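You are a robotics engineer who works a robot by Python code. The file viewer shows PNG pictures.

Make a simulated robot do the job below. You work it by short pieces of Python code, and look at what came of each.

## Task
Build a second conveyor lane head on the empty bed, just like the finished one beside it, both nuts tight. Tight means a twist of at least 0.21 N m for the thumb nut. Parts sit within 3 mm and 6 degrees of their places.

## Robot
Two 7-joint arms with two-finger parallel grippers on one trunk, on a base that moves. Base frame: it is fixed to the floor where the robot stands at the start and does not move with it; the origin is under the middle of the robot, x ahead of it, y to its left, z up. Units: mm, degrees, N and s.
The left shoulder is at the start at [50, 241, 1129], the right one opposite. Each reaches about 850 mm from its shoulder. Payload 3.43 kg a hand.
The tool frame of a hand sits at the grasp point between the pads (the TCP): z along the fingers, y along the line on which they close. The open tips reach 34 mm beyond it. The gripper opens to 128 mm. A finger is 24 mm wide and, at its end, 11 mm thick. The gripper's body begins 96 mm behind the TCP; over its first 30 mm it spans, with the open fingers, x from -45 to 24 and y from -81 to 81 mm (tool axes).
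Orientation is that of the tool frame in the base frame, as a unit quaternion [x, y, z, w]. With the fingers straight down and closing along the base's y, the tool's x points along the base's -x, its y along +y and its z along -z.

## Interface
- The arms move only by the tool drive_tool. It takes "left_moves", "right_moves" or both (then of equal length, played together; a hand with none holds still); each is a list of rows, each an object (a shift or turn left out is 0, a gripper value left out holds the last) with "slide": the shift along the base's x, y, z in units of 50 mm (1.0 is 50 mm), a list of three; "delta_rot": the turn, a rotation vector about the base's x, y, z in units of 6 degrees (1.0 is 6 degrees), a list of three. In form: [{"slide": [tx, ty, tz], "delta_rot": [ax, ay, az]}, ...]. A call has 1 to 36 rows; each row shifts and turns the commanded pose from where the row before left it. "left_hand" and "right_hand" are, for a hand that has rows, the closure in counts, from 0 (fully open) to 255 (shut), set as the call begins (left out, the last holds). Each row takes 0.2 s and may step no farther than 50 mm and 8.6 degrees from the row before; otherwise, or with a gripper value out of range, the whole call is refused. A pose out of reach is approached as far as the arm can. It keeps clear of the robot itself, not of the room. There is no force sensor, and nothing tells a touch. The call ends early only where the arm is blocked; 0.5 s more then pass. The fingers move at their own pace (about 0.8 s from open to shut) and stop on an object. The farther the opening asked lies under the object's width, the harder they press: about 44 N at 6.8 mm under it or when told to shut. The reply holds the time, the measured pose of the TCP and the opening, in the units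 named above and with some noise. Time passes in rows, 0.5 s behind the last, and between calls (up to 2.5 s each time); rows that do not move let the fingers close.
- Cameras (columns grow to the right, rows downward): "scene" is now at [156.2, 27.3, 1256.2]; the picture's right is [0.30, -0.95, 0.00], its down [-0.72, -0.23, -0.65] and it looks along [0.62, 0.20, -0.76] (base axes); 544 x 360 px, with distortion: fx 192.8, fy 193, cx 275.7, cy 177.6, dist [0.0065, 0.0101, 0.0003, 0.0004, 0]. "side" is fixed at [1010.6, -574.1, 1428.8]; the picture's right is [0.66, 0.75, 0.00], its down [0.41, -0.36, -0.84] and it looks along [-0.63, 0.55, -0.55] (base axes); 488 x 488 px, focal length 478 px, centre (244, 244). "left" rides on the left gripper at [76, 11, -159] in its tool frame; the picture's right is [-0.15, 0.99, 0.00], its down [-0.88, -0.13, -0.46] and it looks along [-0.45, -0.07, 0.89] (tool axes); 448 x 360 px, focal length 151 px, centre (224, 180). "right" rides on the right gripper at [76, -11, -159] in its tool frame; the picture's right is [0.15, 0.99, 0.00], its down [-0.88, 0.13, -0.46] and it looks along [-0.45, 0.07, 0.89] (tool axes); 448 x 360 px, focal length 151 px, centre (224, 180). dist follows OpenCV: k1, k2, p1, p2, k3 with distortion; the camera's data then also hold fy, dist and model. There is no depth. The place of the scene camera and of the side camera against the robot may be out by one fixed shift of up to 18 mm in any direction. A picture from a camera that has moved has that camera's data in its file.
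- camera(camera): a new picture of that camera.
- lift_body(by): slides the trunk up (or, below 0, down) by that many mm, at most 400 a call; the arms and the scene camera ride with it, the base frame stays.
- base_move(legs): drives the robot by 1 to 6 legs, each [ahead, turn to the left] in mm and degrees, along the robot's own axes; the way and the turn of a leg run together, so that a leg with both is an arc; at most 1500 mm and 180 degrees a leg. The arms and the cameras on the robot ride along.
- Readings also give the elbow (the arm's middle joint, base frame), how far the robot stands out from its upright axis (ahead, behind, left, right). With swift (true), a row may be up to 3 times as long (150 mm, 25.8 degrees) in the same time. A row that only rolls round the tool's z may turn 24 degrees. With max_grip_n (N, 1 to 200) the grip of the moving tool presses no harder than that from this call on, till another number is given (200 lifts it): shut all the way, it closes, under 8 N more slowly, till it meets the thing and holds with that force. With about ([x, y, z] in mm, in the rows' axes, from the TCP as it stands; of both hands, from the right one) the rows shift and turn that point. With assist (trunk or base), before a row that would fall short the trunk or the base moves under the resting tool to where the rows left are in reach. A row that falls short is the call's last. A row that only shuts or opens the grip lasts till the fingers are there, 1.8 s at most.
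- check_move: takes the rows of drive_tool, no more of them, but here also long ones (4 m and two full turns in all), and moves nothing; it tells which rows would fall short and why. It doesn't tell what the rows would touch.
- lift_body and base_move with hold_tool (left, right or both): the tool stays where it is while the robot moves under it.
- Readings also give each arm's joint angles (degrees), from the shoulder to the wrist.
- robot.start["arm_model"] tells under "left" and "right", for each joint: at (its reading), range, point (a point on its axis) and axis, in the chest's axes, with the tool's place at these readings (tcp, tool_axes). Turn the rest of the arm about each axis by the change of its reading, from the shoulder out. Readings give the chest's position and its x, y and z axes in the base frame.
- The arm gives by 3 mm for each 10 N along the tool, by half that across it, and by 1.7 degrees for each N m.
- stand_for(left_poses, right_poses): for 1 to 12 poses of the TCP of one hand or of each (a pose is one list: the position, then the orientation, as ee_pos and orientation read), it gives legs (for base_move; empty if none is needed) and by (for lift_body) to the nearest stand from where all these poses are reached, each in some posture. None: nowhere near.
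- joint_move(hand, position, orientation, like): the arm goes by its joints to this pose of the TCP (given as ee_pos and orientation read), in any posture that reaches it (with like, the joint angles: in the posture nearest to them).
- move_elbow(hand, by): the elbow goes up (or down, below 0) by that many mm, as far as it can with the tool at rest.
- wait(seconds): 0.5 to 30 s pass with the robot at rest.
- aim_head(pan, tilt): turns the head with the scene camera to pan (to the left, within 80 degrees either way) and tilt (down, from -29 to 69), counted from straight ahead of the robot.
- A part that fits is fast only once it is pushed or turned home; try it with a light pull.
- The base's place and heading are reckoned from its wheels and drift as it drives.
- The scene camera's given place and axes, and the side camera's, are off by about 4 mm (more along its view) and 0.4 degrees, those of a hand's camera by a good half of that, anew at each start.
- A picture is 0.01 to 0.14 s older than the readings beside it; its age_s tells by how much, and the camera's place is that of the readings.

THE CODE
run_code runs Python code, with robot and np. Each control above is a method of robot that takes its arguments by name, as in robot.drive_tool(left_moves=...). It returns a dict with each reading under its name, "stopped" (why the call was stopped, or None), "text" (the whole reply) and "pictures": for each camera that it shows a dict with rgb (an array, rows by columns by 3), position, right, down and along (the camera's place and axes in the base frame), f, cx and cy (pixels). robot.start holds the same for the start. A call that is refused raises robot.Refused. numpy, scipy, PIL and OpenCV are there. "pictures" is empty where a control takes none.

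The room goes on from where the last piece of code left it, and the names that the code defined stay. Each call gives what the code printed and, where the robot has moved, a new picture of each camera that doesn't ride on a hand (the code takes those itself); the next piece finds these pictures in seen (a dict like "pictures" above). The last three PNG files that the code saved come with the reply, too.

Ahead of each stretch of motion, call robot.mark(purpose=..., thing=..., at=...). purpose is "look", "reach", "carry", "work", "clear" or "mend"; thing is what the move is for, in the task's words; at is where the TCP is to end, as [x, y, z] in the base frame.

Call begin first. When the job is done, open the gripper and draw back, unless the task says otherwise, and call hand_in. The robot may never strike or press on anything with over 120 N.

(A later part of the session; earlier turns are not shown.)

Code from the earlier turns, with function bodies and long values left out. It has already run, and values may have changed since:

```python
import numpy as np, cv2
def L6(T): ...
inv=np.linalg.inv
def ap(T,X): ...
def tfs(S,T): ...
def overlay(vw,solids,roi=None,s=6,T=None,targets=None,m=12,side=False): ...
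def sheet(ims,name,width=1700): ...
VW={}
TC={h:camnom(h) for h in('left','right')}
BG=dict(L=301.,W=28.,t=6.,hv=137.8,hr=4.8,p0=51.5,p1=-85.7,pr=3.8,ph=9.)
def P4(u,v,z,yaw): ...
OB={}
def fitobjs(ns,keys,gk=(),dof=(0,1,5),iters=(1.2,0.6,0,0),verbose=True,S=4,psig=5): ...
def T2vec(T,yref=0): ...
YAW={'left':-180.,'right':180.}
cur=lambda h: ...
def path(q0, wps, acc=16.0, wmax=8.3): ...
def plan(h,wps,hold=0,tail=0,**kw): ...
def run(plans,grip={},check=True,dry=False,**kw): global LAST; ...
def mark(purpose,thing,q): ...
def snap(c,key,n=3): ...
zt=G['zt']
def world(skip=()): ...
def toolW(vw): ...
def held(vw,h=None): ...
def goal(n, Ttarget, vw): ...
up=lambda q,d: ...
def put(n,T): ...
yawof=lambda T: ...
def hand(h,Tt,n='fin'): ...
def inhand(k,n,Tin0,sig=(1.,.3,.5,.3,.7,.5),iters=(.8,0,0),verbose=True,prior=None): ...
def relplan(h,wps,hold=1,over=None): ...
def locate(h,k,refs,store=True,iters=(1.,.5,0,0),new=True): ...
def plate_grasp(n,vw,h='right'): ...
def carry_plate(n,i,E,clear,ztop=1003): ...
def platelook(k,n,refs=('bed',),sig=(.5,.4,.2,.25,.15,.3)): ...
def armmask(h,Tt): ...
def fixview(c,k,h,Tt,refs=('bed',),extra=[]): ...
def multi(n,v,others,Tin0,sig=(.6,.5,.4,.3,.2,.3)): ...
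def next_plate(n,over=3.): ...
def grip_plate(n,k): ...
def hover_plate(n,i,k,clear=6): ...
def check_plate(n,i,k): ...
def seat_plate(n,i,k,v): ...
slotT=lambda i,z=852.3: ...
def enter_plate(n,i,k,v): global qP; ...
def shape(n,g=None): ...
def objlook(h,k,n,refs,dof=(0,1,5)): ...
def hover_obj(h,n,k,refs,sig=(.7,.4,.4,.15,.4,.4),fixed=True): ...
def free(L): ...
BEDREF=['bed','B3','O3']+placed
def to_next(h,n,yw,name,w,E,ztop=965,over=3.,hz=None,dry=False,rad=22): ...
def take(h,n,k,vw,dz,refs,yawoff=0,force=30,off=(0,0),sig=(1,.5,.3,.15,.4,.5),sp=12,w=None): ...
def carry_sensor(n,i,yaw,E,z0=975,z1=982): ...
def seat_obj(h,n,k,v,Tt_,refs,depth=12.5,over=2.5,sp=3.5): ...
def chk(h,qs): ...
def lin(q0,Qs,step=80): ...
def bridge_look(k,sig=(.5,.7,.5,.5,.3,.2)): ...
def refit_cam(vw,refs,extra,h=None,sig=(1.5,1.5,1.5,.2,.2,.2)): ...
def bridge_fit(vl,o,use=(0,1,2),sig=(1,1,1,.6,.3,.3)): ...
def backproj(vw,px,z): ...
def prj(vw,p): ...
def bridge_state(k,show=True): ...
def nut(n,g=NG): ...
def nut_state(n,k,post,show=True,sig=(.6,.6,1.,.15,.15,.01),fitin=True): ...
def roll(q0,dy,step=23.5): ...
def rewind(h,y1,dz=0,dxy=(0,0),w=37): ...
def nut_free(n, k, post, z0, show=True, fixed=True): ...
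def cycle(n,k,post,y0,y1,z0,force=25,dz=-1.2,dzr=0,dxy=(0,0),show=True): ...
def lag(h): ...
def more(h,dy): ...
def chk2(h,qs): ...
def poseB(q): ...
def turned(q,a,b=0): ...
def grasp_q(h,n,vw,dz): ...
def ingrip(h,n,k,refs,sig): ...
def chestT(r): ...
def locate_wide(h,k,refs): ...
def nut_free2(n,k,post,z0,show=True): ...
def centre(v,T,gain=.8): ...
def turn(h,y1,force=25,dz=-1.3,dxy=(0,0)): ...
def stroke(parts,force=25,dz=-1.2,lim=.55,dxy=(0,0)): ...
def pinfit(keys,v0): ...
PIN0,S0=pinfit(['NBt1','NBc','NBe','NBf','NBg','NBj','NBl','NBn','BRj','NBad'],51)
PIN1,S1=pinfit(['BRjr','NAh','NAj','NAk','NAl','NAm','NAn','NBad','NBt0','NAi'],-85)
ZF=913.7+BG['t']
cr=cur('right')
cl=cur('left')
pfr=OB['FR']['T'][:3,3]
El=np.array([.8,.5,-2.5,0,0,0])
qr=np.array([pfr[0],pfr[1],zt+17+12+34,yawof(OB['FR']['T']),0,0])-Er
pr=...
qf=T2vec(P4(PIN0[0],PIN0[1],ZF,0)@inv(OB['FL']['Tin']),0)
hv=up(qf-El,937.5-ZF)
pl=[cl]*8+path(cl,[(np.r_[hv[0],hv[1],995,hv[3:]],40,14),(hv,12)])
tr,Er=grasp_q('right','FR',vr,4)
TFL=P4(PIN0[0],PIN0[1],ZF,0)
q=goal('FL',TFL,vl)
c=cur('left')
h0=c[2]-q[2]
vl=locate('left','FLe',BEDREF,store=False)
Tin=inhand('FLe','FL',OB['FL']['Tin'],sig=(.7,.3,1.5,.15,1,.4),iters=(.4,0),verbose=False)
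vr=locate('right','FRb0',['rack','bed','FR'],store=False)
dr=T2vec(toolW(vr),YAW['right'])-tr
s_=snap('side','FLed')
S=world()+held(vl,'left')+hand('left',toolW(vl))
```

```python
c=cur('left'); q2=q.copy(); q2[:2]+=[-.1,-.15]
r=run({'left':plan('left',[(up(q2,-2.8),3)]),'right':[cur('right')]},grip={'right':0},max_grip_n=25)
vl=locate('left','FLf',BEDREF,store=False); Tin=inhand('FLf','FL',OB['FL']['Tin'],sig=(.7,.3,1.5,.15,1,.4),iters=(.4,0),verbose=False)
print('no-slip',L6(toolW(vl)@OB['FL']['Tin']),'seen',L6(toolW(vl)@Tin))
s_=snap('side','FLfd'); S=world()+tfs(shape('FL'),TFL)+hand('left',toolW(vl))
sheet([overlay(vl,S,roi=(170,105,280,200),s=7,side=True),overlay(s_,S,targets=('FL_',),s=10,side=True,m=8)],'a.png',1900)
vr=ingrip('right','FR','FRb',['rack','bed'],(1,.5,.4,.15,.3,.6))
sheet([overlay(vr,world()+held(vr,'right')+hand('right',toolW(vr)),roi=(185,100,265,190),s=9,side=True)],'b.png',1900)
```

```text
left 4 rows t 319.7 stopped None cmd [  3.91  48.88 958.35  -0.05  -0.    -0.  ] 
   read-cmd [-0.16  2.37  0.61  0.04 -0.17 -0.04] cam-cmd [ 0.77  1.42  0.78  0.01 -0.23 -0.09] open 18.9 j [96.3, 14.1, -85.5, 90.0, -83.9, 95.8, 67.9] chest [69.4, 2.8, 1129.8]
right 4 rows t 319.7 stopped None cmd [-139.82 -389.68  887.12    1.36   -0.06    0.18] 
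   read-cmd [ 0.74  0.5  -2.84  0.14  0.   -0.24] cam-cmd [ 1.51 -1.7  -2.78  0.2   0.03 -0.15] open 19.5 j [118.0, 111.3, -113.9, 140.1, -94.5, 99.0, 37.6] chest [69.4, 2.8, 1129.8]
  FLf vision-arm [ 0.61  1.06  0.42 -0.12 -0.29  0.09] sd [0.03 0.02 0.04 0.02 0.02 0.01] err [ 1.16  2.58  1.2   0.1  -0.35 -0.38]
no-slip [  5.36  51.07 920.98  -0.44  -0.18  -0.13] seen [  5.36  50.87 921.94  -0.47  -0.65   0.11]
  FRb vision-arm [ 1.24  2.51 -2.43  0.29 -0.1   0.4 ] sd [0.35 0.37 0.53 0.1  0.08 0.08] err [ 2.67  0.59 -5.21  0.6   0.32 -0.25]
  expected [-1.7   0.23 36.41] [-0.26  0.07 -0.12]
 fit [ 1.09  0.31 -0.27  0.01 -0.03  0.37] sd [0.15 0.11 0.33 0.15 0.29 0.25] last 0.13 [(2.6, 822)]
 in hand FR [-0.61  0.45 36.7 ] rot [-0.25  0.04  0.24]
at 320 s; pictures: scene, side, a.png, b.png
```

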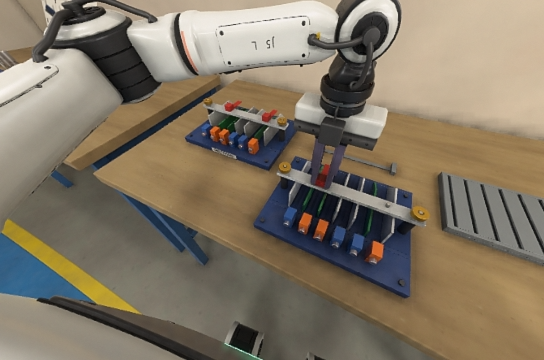

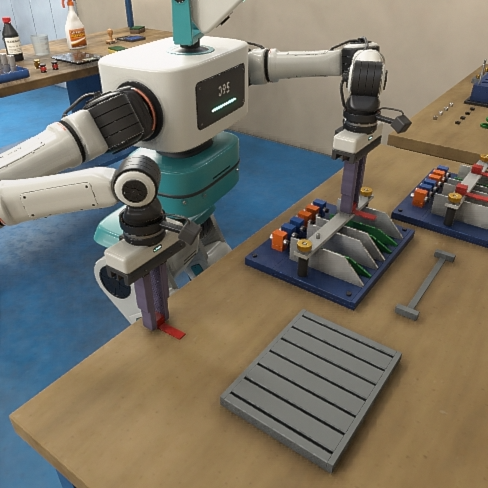

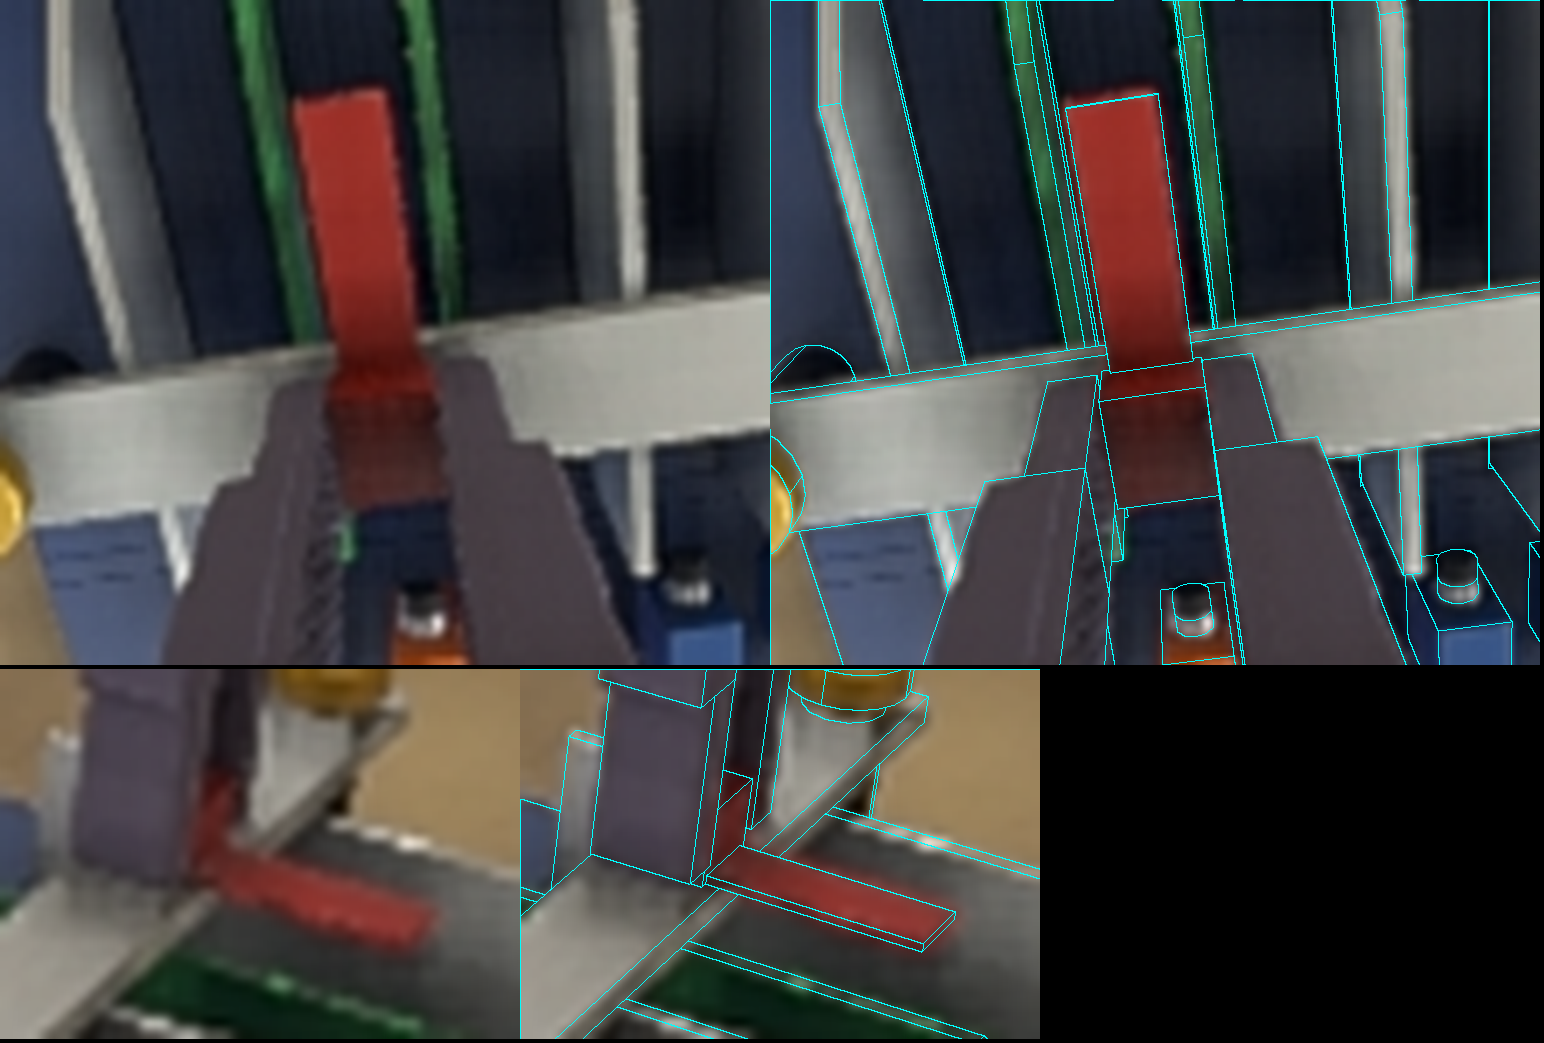

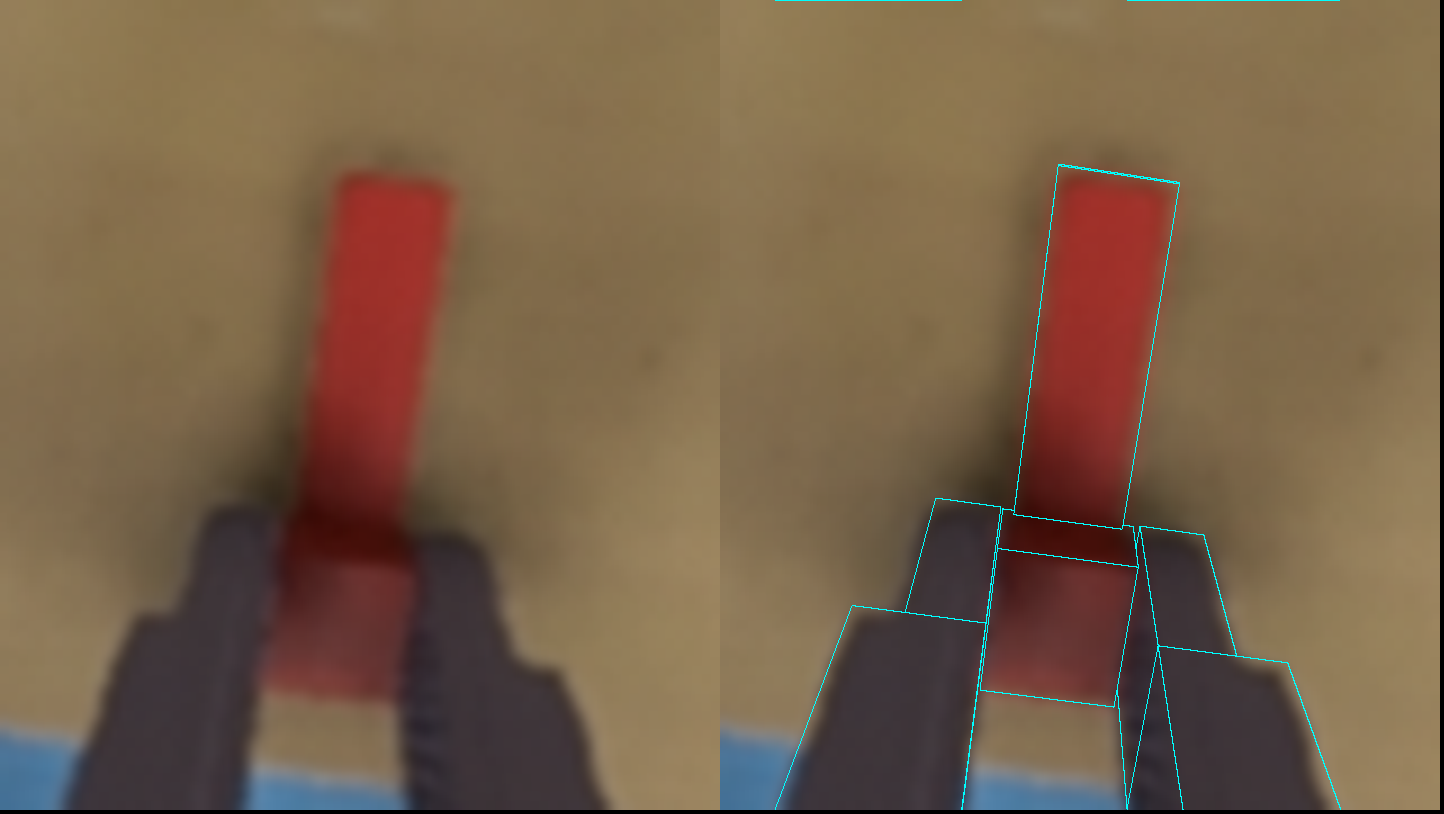

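```python
put('FL',P4(4.9,50.95,ZF+.2,0)); BEDREF.append('FL')
cl=cur('left'); cr=cur('right'); Er=np.array([1.,-1,-1.5,0,0,0])
OB['FR']['Tin'][2,3]=37.3
pl=relplan('left',[(np.r_[cl[:2],1002,cl[3:]],22,14),(np.array([-90,340,1010,0,0,0]),44)],over=3.)
qf=T2vec(P4(PIN1[0],PIN1[1],ZF,0)@inv(OB['FR']['Tin']),0); qf[4:]=0; hv=up(qf-Er,937.8-ZF)
pr=[cr]+path(cr,[(np.r_[cr[0]+12,cr[1]+20,975,cr[3],0,0],30,45),(np.r_[hv[0]-25,hv[1]-55,994,hv[3:]],44,30),(np.r_[hv[:2],994,hv[3:]],30,12),(hv,12)])
for i in range(0,max(len(pr),len(pl)),2): print(i,np.round(pr[min(i,len(pr)-1)][:4]),np.round(pl[min(i,len(pl)-1)][:4]))
mark('carry','red flag',qf)
r=run({'left':pl,'right':pr},grip={'left':31})
if r is not None: vr=hover_obj('right','FR','FR',BEDREF,sig=(.8,.4,1.,.15,.4,.4))
```

```text
0 [-140. -390.  887.    1.] [  4.  49. 961.  -0.]
2 [-136. -383.  917.    1.] [  4.  49. 969.  -0.]
4 [-120. -354.  971.    1.] [  -3.   70. 1003.   -0.]
6 [ -85. -277.  983.    1.] [ -29.  152. 1005.   -0.]
8 [ -48. -199.  989.    0.] [ -56.  234. 1007.   -0.]
10 [ -14. -126.  994.   -0.] [ -81.  311. 1009.   -0.]
12 [  5. -84. 984.  -0.] [ -90.  340. 1010.    0.]
left 14 rows t 323.0 stopped None cmd [ -90.  340. 1010.    0.    0.    0.] 
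   read-cmd [ 1.08 -0.01 -1.17  0.23 -0.05  0.06] cam-cmd [ 1.83  0.23  0.01  0.14 -0.16 -0.01] open 31.4 j [99.6, 65.8, -78.2, 112.9, -77.9, 107.2, 41.0] chest [69.2, 2.2, 1129.6]
right 14 rows t 323.0 stopped None cmd [  4.6  -83.97 976.6   -0.24   0.     0.  ] 
   read-cmd [ 0.39  0.89  0.47  0.23 -0.15  0.19] cam-cmd [ 2.43  0.93 -0.04  0.12 -0.07  0.05] open 19.4 j [114.0, 33.1, -103.2, 105.3, -70.5, 85.3, 77.6] chest [69.2, 2.2, 1129.6]
  FRc vision-arm [-0.53  0.7   0.19  0.09 -0.1   0.12] sd [0.04 0.02 0.05 0.01 0.02 0.01] err [ 1.82  1.56  0.15  0.24  0.02 -0.05]
 fit [-0.57 -0.06 -1.08 -0.02 -0.14  0.36] sd [0.09 0.07 0.15 0.15 0.27 0.15] last 0.27 [(2.6, 807), (3.5, 307), (4.8, 384)]
  multi: in hand [-1.15  0.67 38.44] [-0.27 -0.1   0.6 ] at [  5.31 -83.07 938.31  -0.25  -0.15   0.59]
at 323 s; pictures: scene, side, a.png
```

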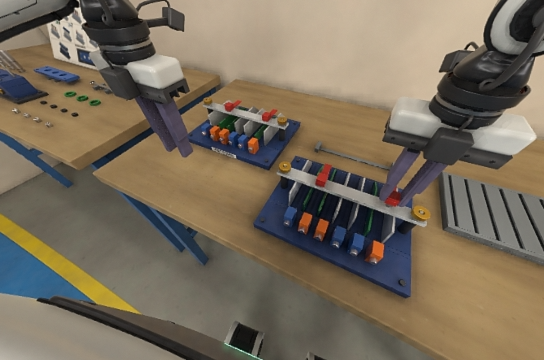

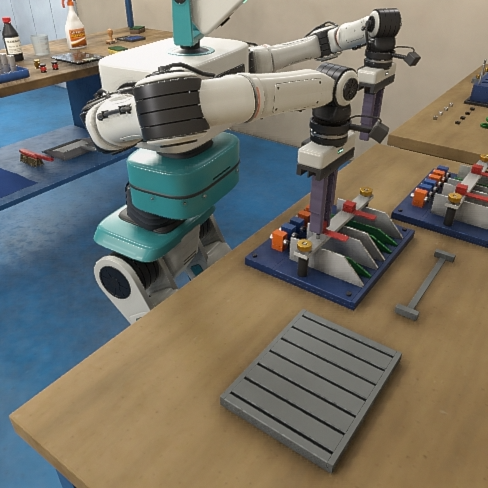

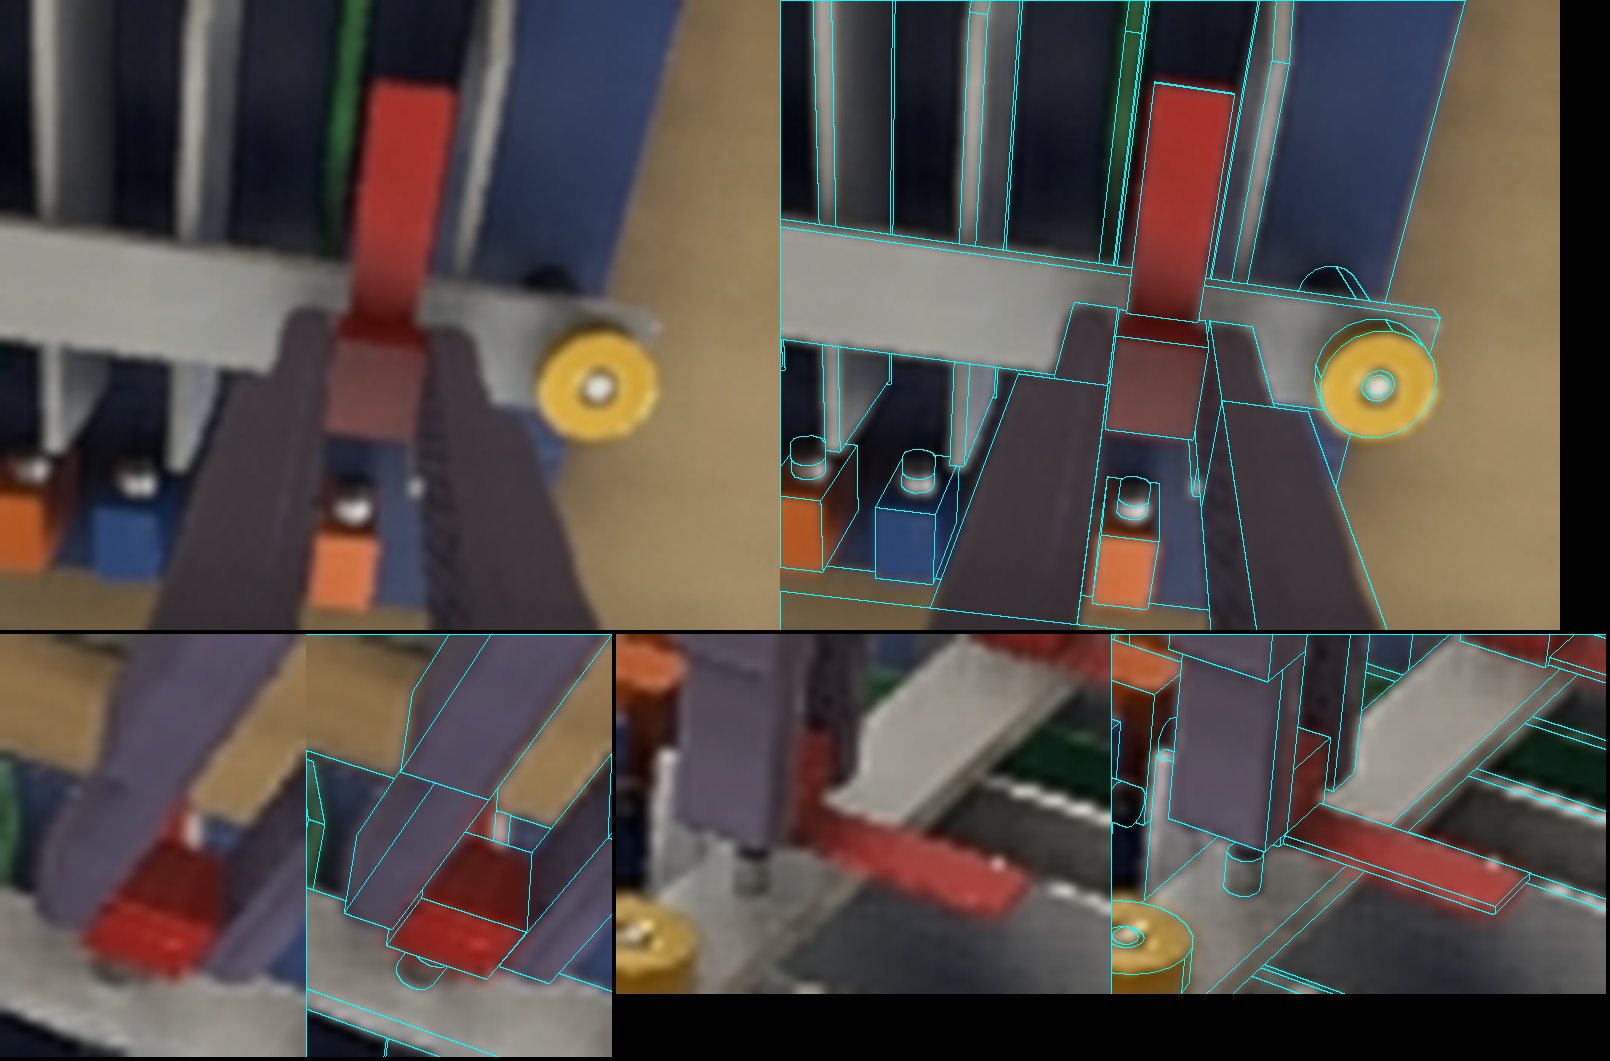

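```python
TFR=P4(PIN1[0],PIN1[1],ZF,0); q=goal('FR',TFR,vr); c=cur('right'); q[4:]=c[4:]; print('corr',q-c); h0=c[2]-q[2]
r=run({'right':plan('right',[(up(q,h0-2),3,1),(up(q,6.5),3)])})
vr=locate('right','FRe',BEDREF,store=False); Tin=inhand('FRe','FR',OB['FR']['Tin'],sig=(.7,.3,1.5,.15,1,.4),iters=(.4,0),verbose=False)
Tn=toolW(vr)@OB['FR']['Tin']; print('no-slip',L6(Tn),'seen',L6(toolW(vr)@Tin))
if Tn[2,3]<929.3 and (toolW(vr)@Tin)[2,3]<930:
    r=run({'right':plan('right',[(up(q,-3),3)])})
    vr=locate('right','FRf',BEDREF,store=False); Tin=inhand('FRf','FR',OB['FR']['Tin'],sig=(.7,.3,1.5,.15,1,.4),iters=(.4,0),verbose=False)
    print('no-slip',L6(toolW(vr)@OB['FR']['Tin']),'seen',L6(toolW(vr)@Tin))
s_=snap('side','FRfd'); S=world()+held(vr,'right')+hand('right',toolW(vr))
sheet([overlay(vr,S,roi=(170,105,280,200),s=7,side=True),overlay(s_,S,targets=('FR_',),s=10,side=True,m=8)],'a.png',1900)
```

```text
corr [ -0.18  -2.36 -17.95  -0.59   0.     0.  ]
right 5 rows t 324.3 stopped None cmd [  4.42 -86.34 965.15  -0.84  -0.    -0.  ] 
   read-cmd [ 0.4   1.23 -2.68  0.25 -0.03  0.17] cam-cmd [ 2.73  0.73 -1.93  0.25 -0.11  0.09] open 19.4 j [112.8, 33.6, -104.0, 106.1, -72.0, 84.0, 78.3] chest [69.2, 2.2, 1129.6]
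  FRe vision-arm [-0.05  0.65  0.05  0.08 -0.2   0.14] sd [0.04 0.02 0.05 0.01 0.02 0.01] err [ 2.52  1.31 -1.88  0.39 -0.03 -0.11]
no-slip [  5.86 -85.71 924.83  -0.3   -0.2    0.16] seen [  6.12 -85.62 925.85  -0.3   -1.11   0.38]
right 4 rows t 325.3 stopped None cmd [  4.42 -86.34 955.65  -0.84  -0.    -0.  ] 
   read-cmd [ 1.25  0.93  4.82  0.25 -0.06 -0.05] cam-cmd [ 2.19  0.73  3.74  0.3  -0.    0.01] open 19.4 j [112.4, 33.6, -104.2, 106.2, -72.6, 83.7, 78.4] chest [69.6, 2.7, 1129.9]
  FRf vision-arm [ 0.36  0.87  0.6   0.02 -0.27  0.07] sd [0.03 0.02 0.05 0.02 0.02 0.01] err [ 2.34  1.59  4.34  0.37  0.02 -0.26]
no-slip [  5.77 -85.39 921.54  -0.25  -0.36   0.13] seen [  6.17 -85.25 922.99  -0.25  -1.31   0.19]
at 325 s; pictures: scene, side, a.png
```

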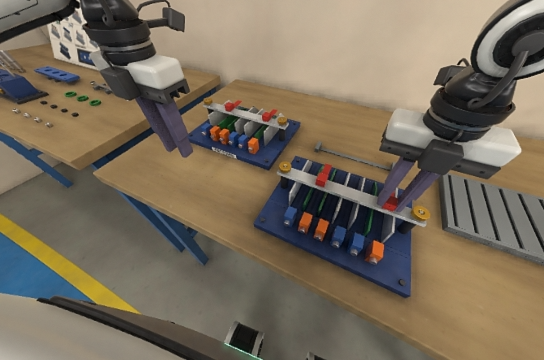

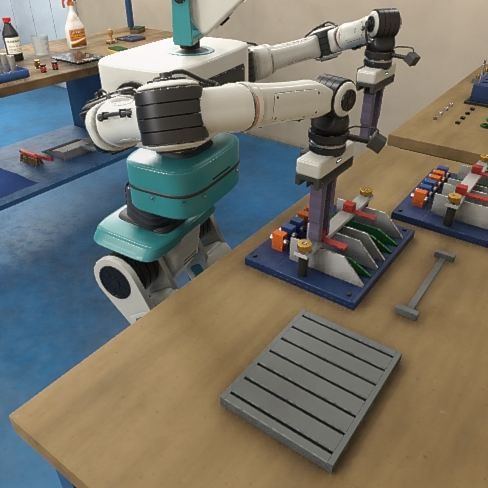

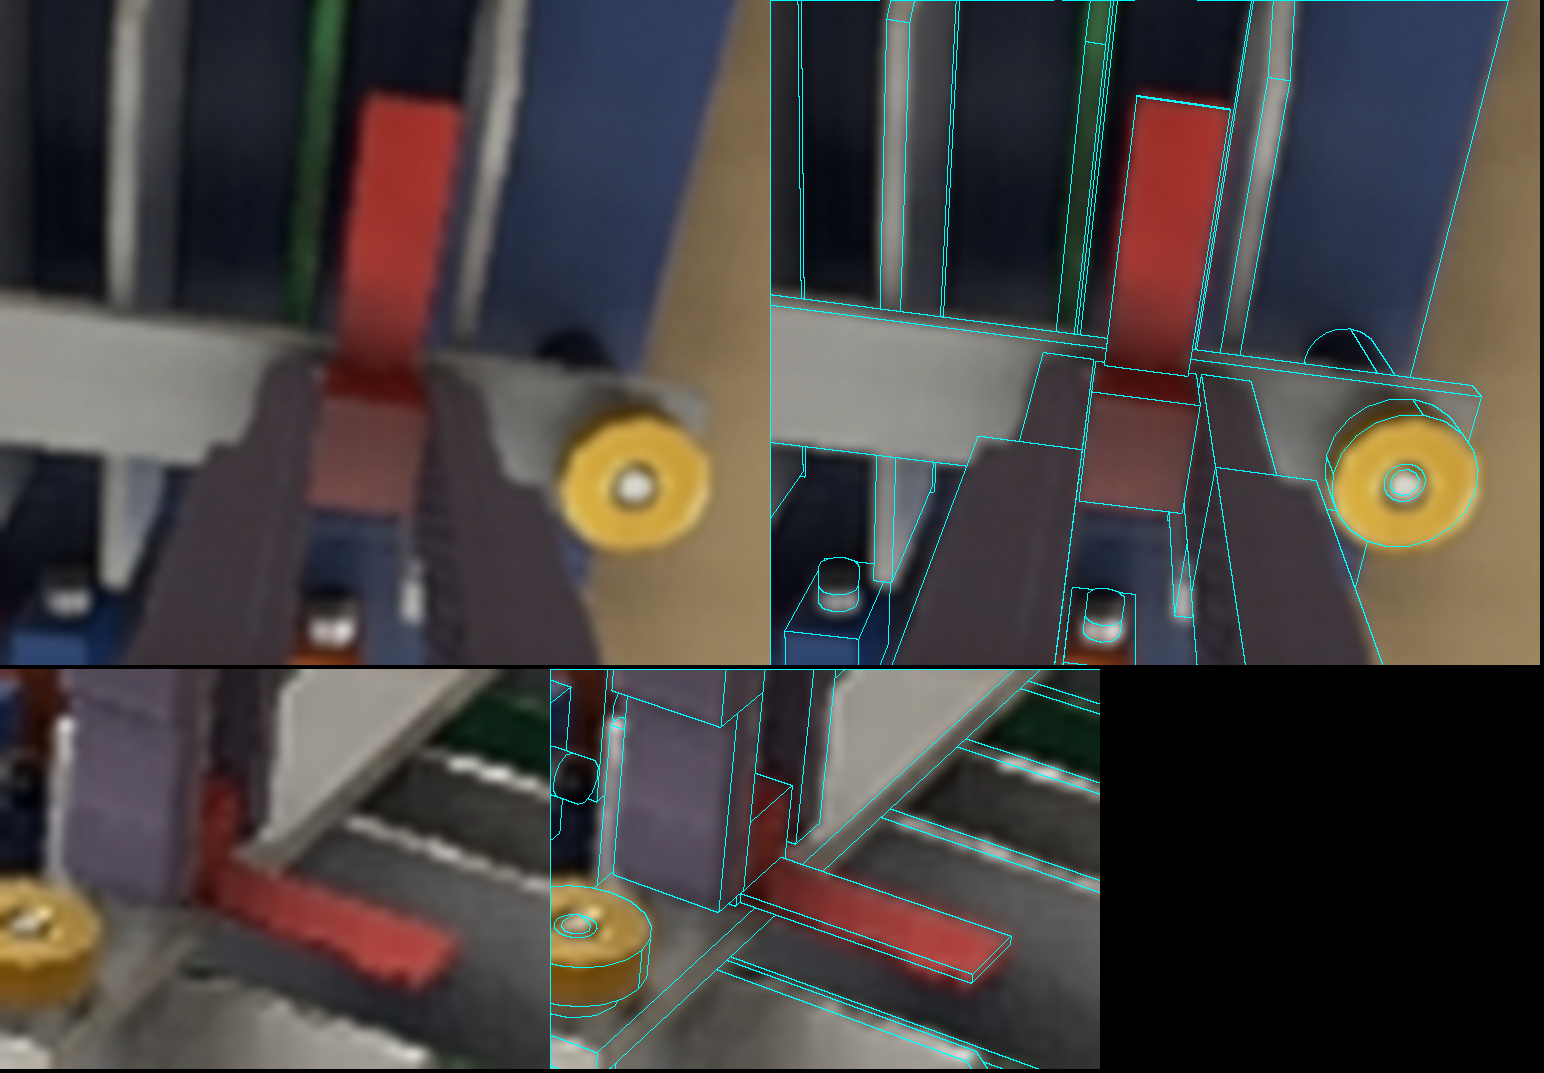

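```python
put('FR',P4(5.3,-85.25,ZF+.4,0)); BEDREF.append('FR')
cr=cur('right'); qe=np.array([-20,-330,1010,0,0,0]); mark('clear','red flag',qe)
pr=relplan('right',[(np.r_[cr[:2],1002,cr[3:]],22,14),(qe,44)],over=5.2)
r=run({'right':pr},grip={'right':30})
s_=snap('side','endd',8); sc=snap('scene','ends',8)
refit_cam(sc,['bed','mod','rack'],[],sig=(3,3,3,.3,.3,.3))
sheet([overlay(sc,world(),roi=(175,90,445,305),s=6),],'a.png',1900)
sheet([overlay(sc,[],roi=(175,90,445,305),s=6)],'b.png',1900)
sheet([overlay(s_,[],roi=(240,150,488,320),s=7)],'c.png',1900)
```

```text
right 12 rows t 328.2 stopped None cmd [ -20. -330. 1010.    0.    0.    0.] 
   read-cmd [ 1.09  1.2  -1.5  -0.01  0.07  0.05] cam-cmd [ 2.7   0.35 -0.48  0.07 -0.01 -0.14] open 30.3 j [123.8, 76.1, -104.0, 116.4, -74.4, 103.2, 49.5] chest [69.6, 3.4, 1127.5]
  cam scene [-0.21  1.16 -0.35  0.14  0.02  0.17]
at 328 s; pictures: scene, side, a.png, b.png, c.png
```

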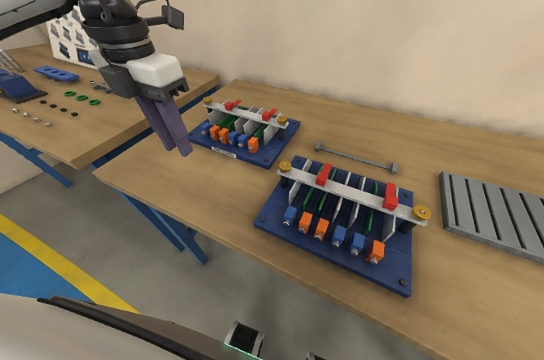

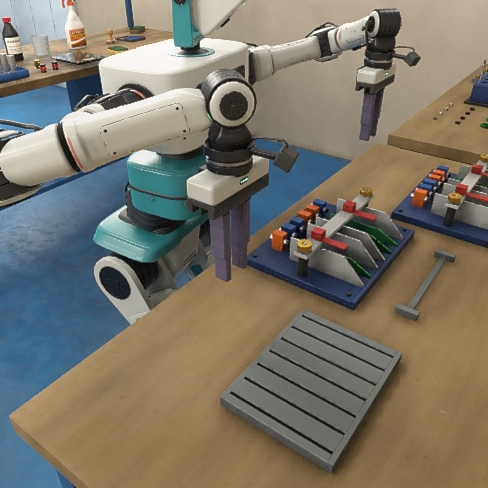

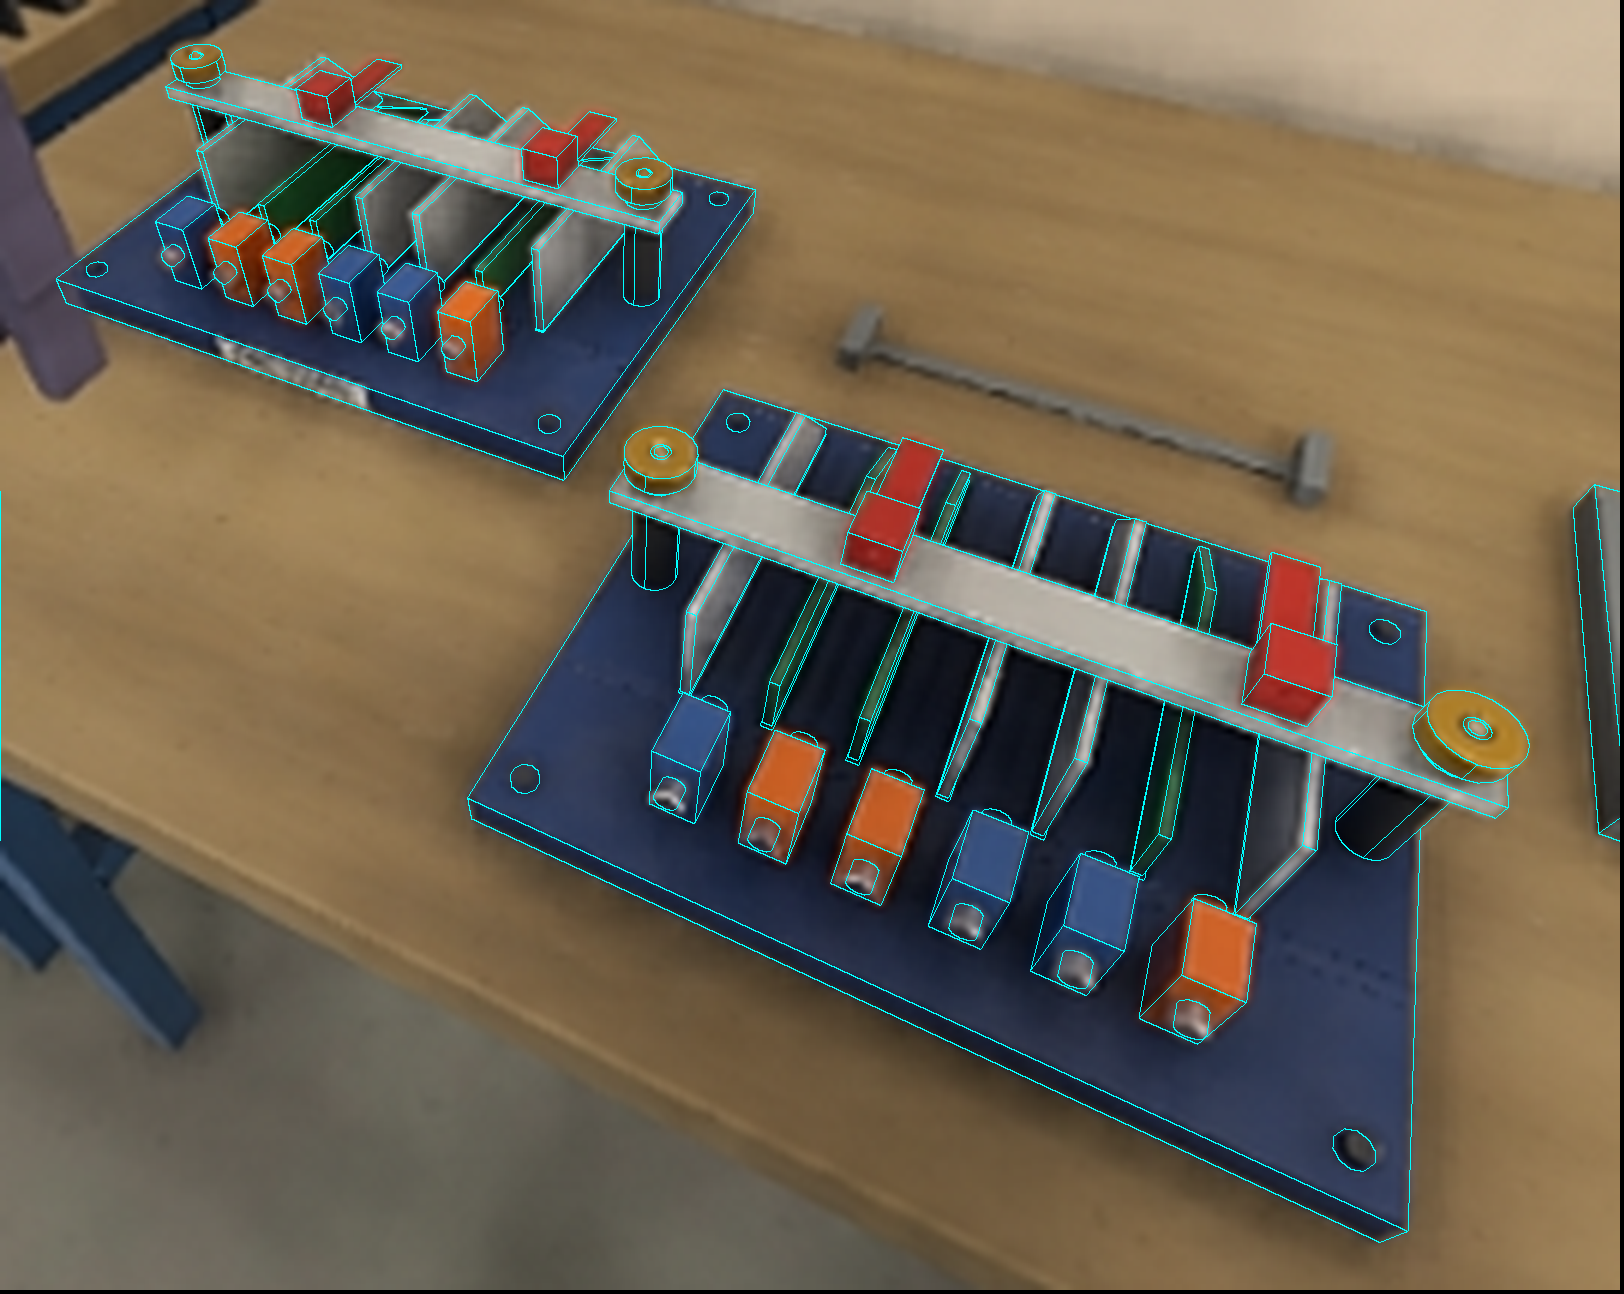

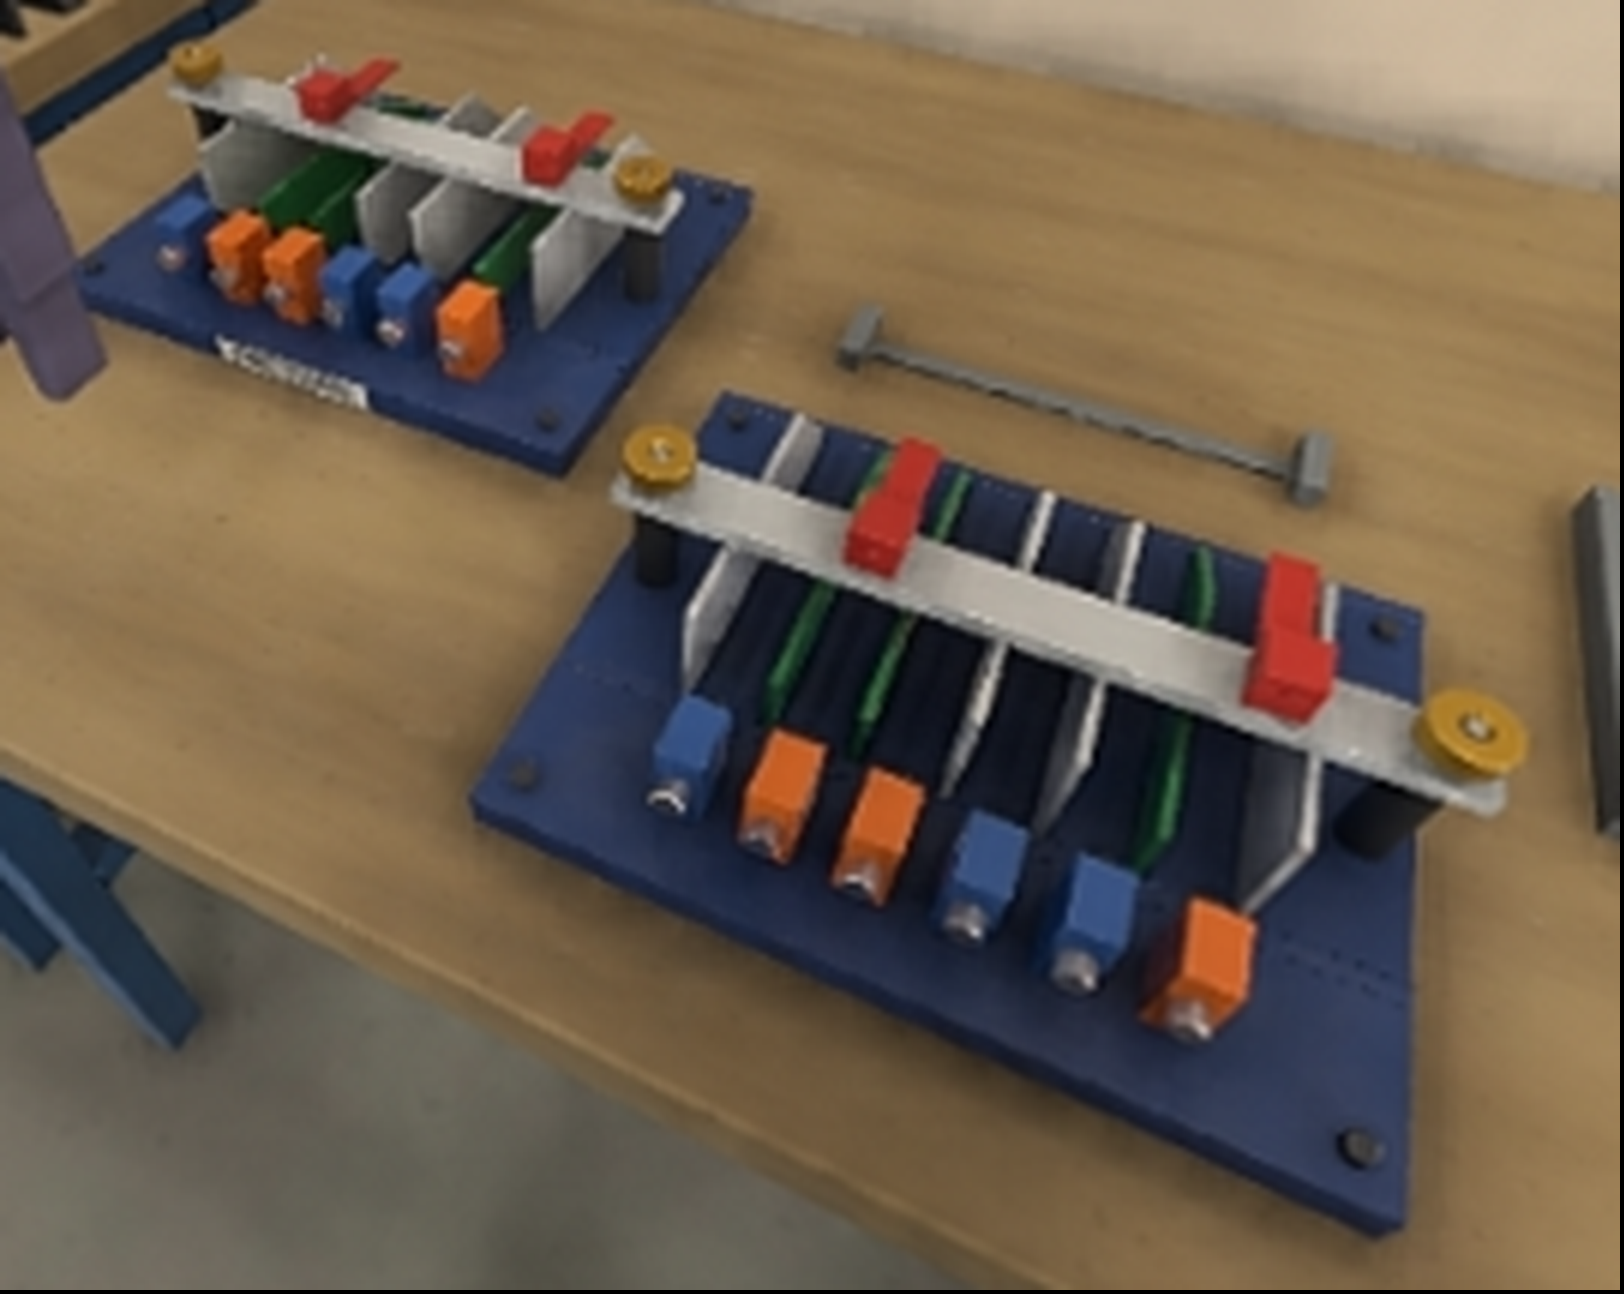

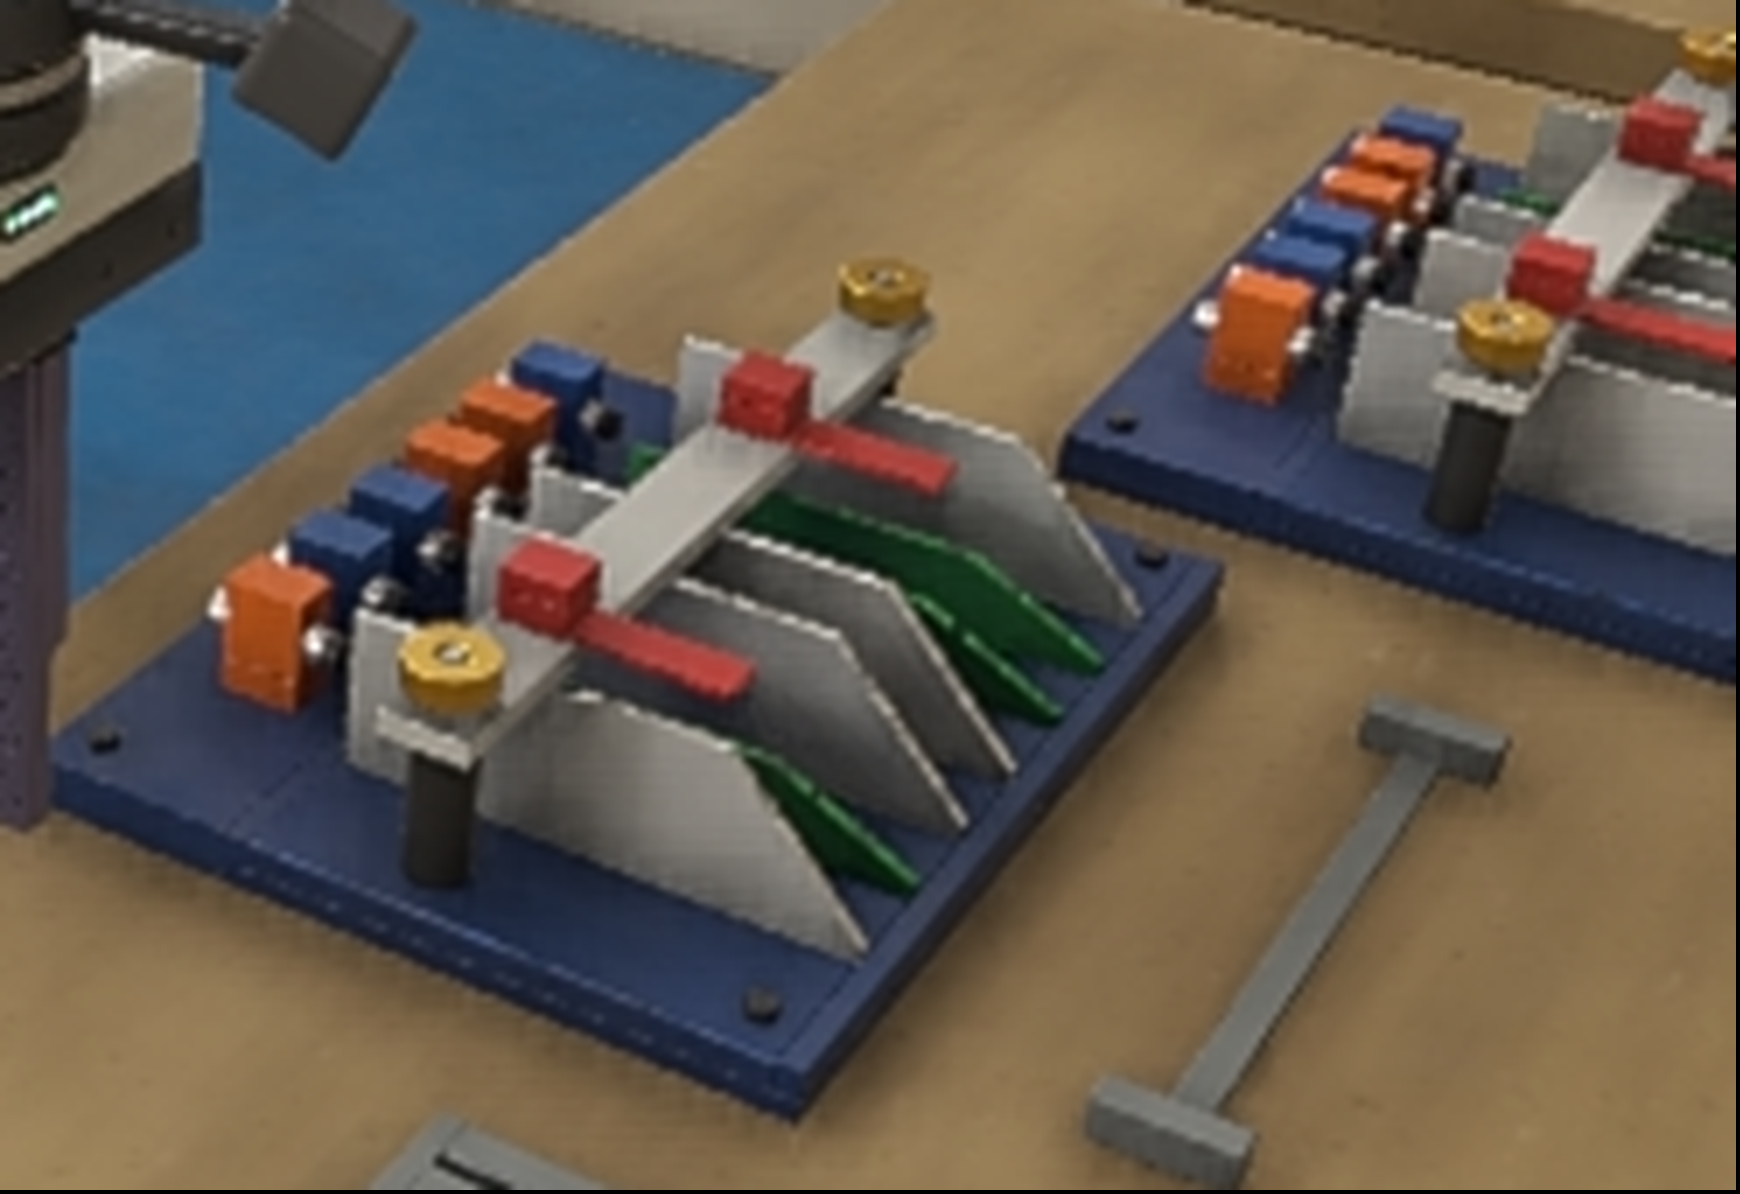

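```python
vr=locate('right','endr',BEDREF+['rack'],store=False); vl=locate('left','endl',BEDREF+['mod'],store=False)
parts=['P3','P0','P1','P4','P5','P2','P6','B3','O3','O1','B2','B1','O2','SL','SR','BR','NB','NA','FL','FR']
keep={n:OB[n]['T'].copy() for n in parts}
def measure(keys,off):
    out={}
    for n in parts:
        k=OB[n]['kind']; dof=(0,1,2) if k in('nut','spacer') else (0,1,2,5); ks=[]
        for key in keys:
            vw=VW[key]; c_=ap(inv(vw.T),np.concatenate([s.V for s in tfs(shape(n),OB[n]['T'])]))
            if c_[:,2].min()<30: continue
            p=np.c_[vw.f*c_[:,0]/c_[:,2]+vw.cx,vw.fy*c_[:,1]/c_[:,2]+vw.cy]; H_,W_=vw.im.shape[:2]
            if p[:,0].mean()>8 and p[:,0].mean()<W_-8 and p[:,1].mean()>8 and p[:,1].mean()<(215 if vw.name in TC else H_-8): ks.append(key)
        T0=OB[n]['T'].copy()
        try: fitobjs([n],ks,dof=dof,iters=(.6,0,0),verbose=False,psig=2); out[n]=L6(inv(off)@OB[n]['T'])
        except Exception as e: out[n]=np.full(6,np.nan)
        OB[n]['T']=T0
    return out
new=measure(['endd','ends','endr'],np.eye(4))
modT=OB['mod']['T'].copy(); modo=OB.pop('mod'); OB['bed2']=dict(OB['bed']); OB['bed2']['T']=modT
for n in parts: OB[n]['T']=modT@keep[n]
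try: pat=measure(['endd','ends','FLt0','BRa','FLa'],modT)
finally:
    for n in parts: OB[n]['T']=keep[n]
    OB.pop('bed2'); OB['mod']=modo
for n in parts: print(n,'new',np.round(new[n][[0,1,2,5]],1),'pattern',np.round(pat[n][[0,1,2,5]],1),'diff',np.round((new[n]-pat[n])[[0,1,2,5]],1))
```

```text
endr vision-arm [-0.26  1.97 -2.58  0.29 -0.04  0.26] sd [0.06 0.03 0.05 0.01 0.02 0.01] err [ 2.41  2.1  -3.06  0.33  0.28 -0.18]
  endl vision-arm [-0.81  0.93 -0.72  0.07 -0.32  0.08] sd [0.04 0.03 0.05 0.01 0.02 0.01] err [ 0.79  1.04 -0.97  0.26 -0.08 -0.3 ]
P3 new [ 35.7 102.  851.4   0. ] pattern [ 36.5 102.  850.6  -0.7] diff [-0.9 -0.1  0.8  0.7]
P0 new [ 36.9  67.9 851.8   0. ] pattern [ 35.7  68.9 850.5   0.1] diff [ 1.2 -1.   1.3 -0.1]
P1 new [ 36.3  33.9 852.    0.1] pattern [ 35.3  33.3 852.4   0.7] diff [ 0.9  0.6 -0.3 -0.6]
P4 new [ 36.   -0.2 852.3   0. ] pattern [ 34.7  -0.4 851.6   0.6] diff [ 1.3  0.2  0.7 -0.6]
P5 new [ 35.9 -34.3 852.3   0.1] pattern [ 34.5 -34.7 851.5   0.4] diff [ 1.4  0.4  0.8 -0.3]
P2 new [ 36.4 -67.5 851.7   0.3] pattern [ 35.2 -67.8 851.4   0.5] diff [ 1.2  0.3  0.3 -0.2]
P6 new [  36.  -102.3  852.8   -0. ] pattern [  35.5 -102.9  851.2   -0.2] diff [0.6 0.6 1.5 0.1]
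B3 new [-81.1  84.9 863.4  -0.5] pattern [-81.3  85.1 862.9  -0.3] diff [ 0.2 -0.2  0.5 -0.1]
O3 new [-81.4  51.1 863.7   0.5] pattern [-81.5  51.  863.6  -0. ] diff [0.1 0.1 0.2 0.5]
O1 new [-81.3  16.8 863.6   0.3] pattern [-81.4  17.1 863.1   0.4] diff [ 0.1 -0.3  0.5 -0.2]
B2 new [-81.2 -17.1 863.6  -0.2] pattern [-81.7 -17.1 863.2  -0. ] diff [ 0.4 -0.   0.4 -0.2]
B1 new [-81.2 -51.2 863.4   0.9] pattern [-81.5 -51.3 863.2   0.4] diff [0.3 0.1 0.2 0.4]
O2 new [-81.2 -85.1 863.6   0.4] pattern [-81.4 -85.2 863.4  -0.2] diff [0.3 0.1 0.2 0.6]
SL new [  4.5 137.3 861.6   0. ] pattern [  4.8 137.1 862.3   0. ] diff [-0.2  0.2 -0.7 -0. ]
SR new [   4.8 -136.2  862.2    0. ] pattern [   4.9 -137.5  862.1    0. ] diff [-0.1  1.4  0.  -0. ]
BR new [  5.3   0.  913.1  -0. ] pattern [  4.6  -0.7 913.2   0.1] diff [ 0.6  0.7 -0.1 -0.1]
NB new [  4.5 137.3 920.    0. ] pattern [  3.7 138.1 920.3   0. ] diff [ 0.8 -0.8 -0.4 -0. ]
NA new [   4.3 -137.   920.5    0. ] pattern [   4.6 -136.8  920.9    0. ] diff [-0.2 -0.2 -0.3 -0. ]
FL new [  5.3  51.  920.7  -0. ] pattern [  4.7  50.7 920.3   2.3] diff [ 0.5  0.3  0.4 -2.3]
FR new [  5.5 -84.9 920.5   0.6] pattern [  4.9 -85.1 920.4   1.7] diff [ 0.6  0.2  0.1 -1. ]
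at 328 s; pictures: none, as the robot has not moved
```

Request:
hand_in()

```text
Handed in.
```

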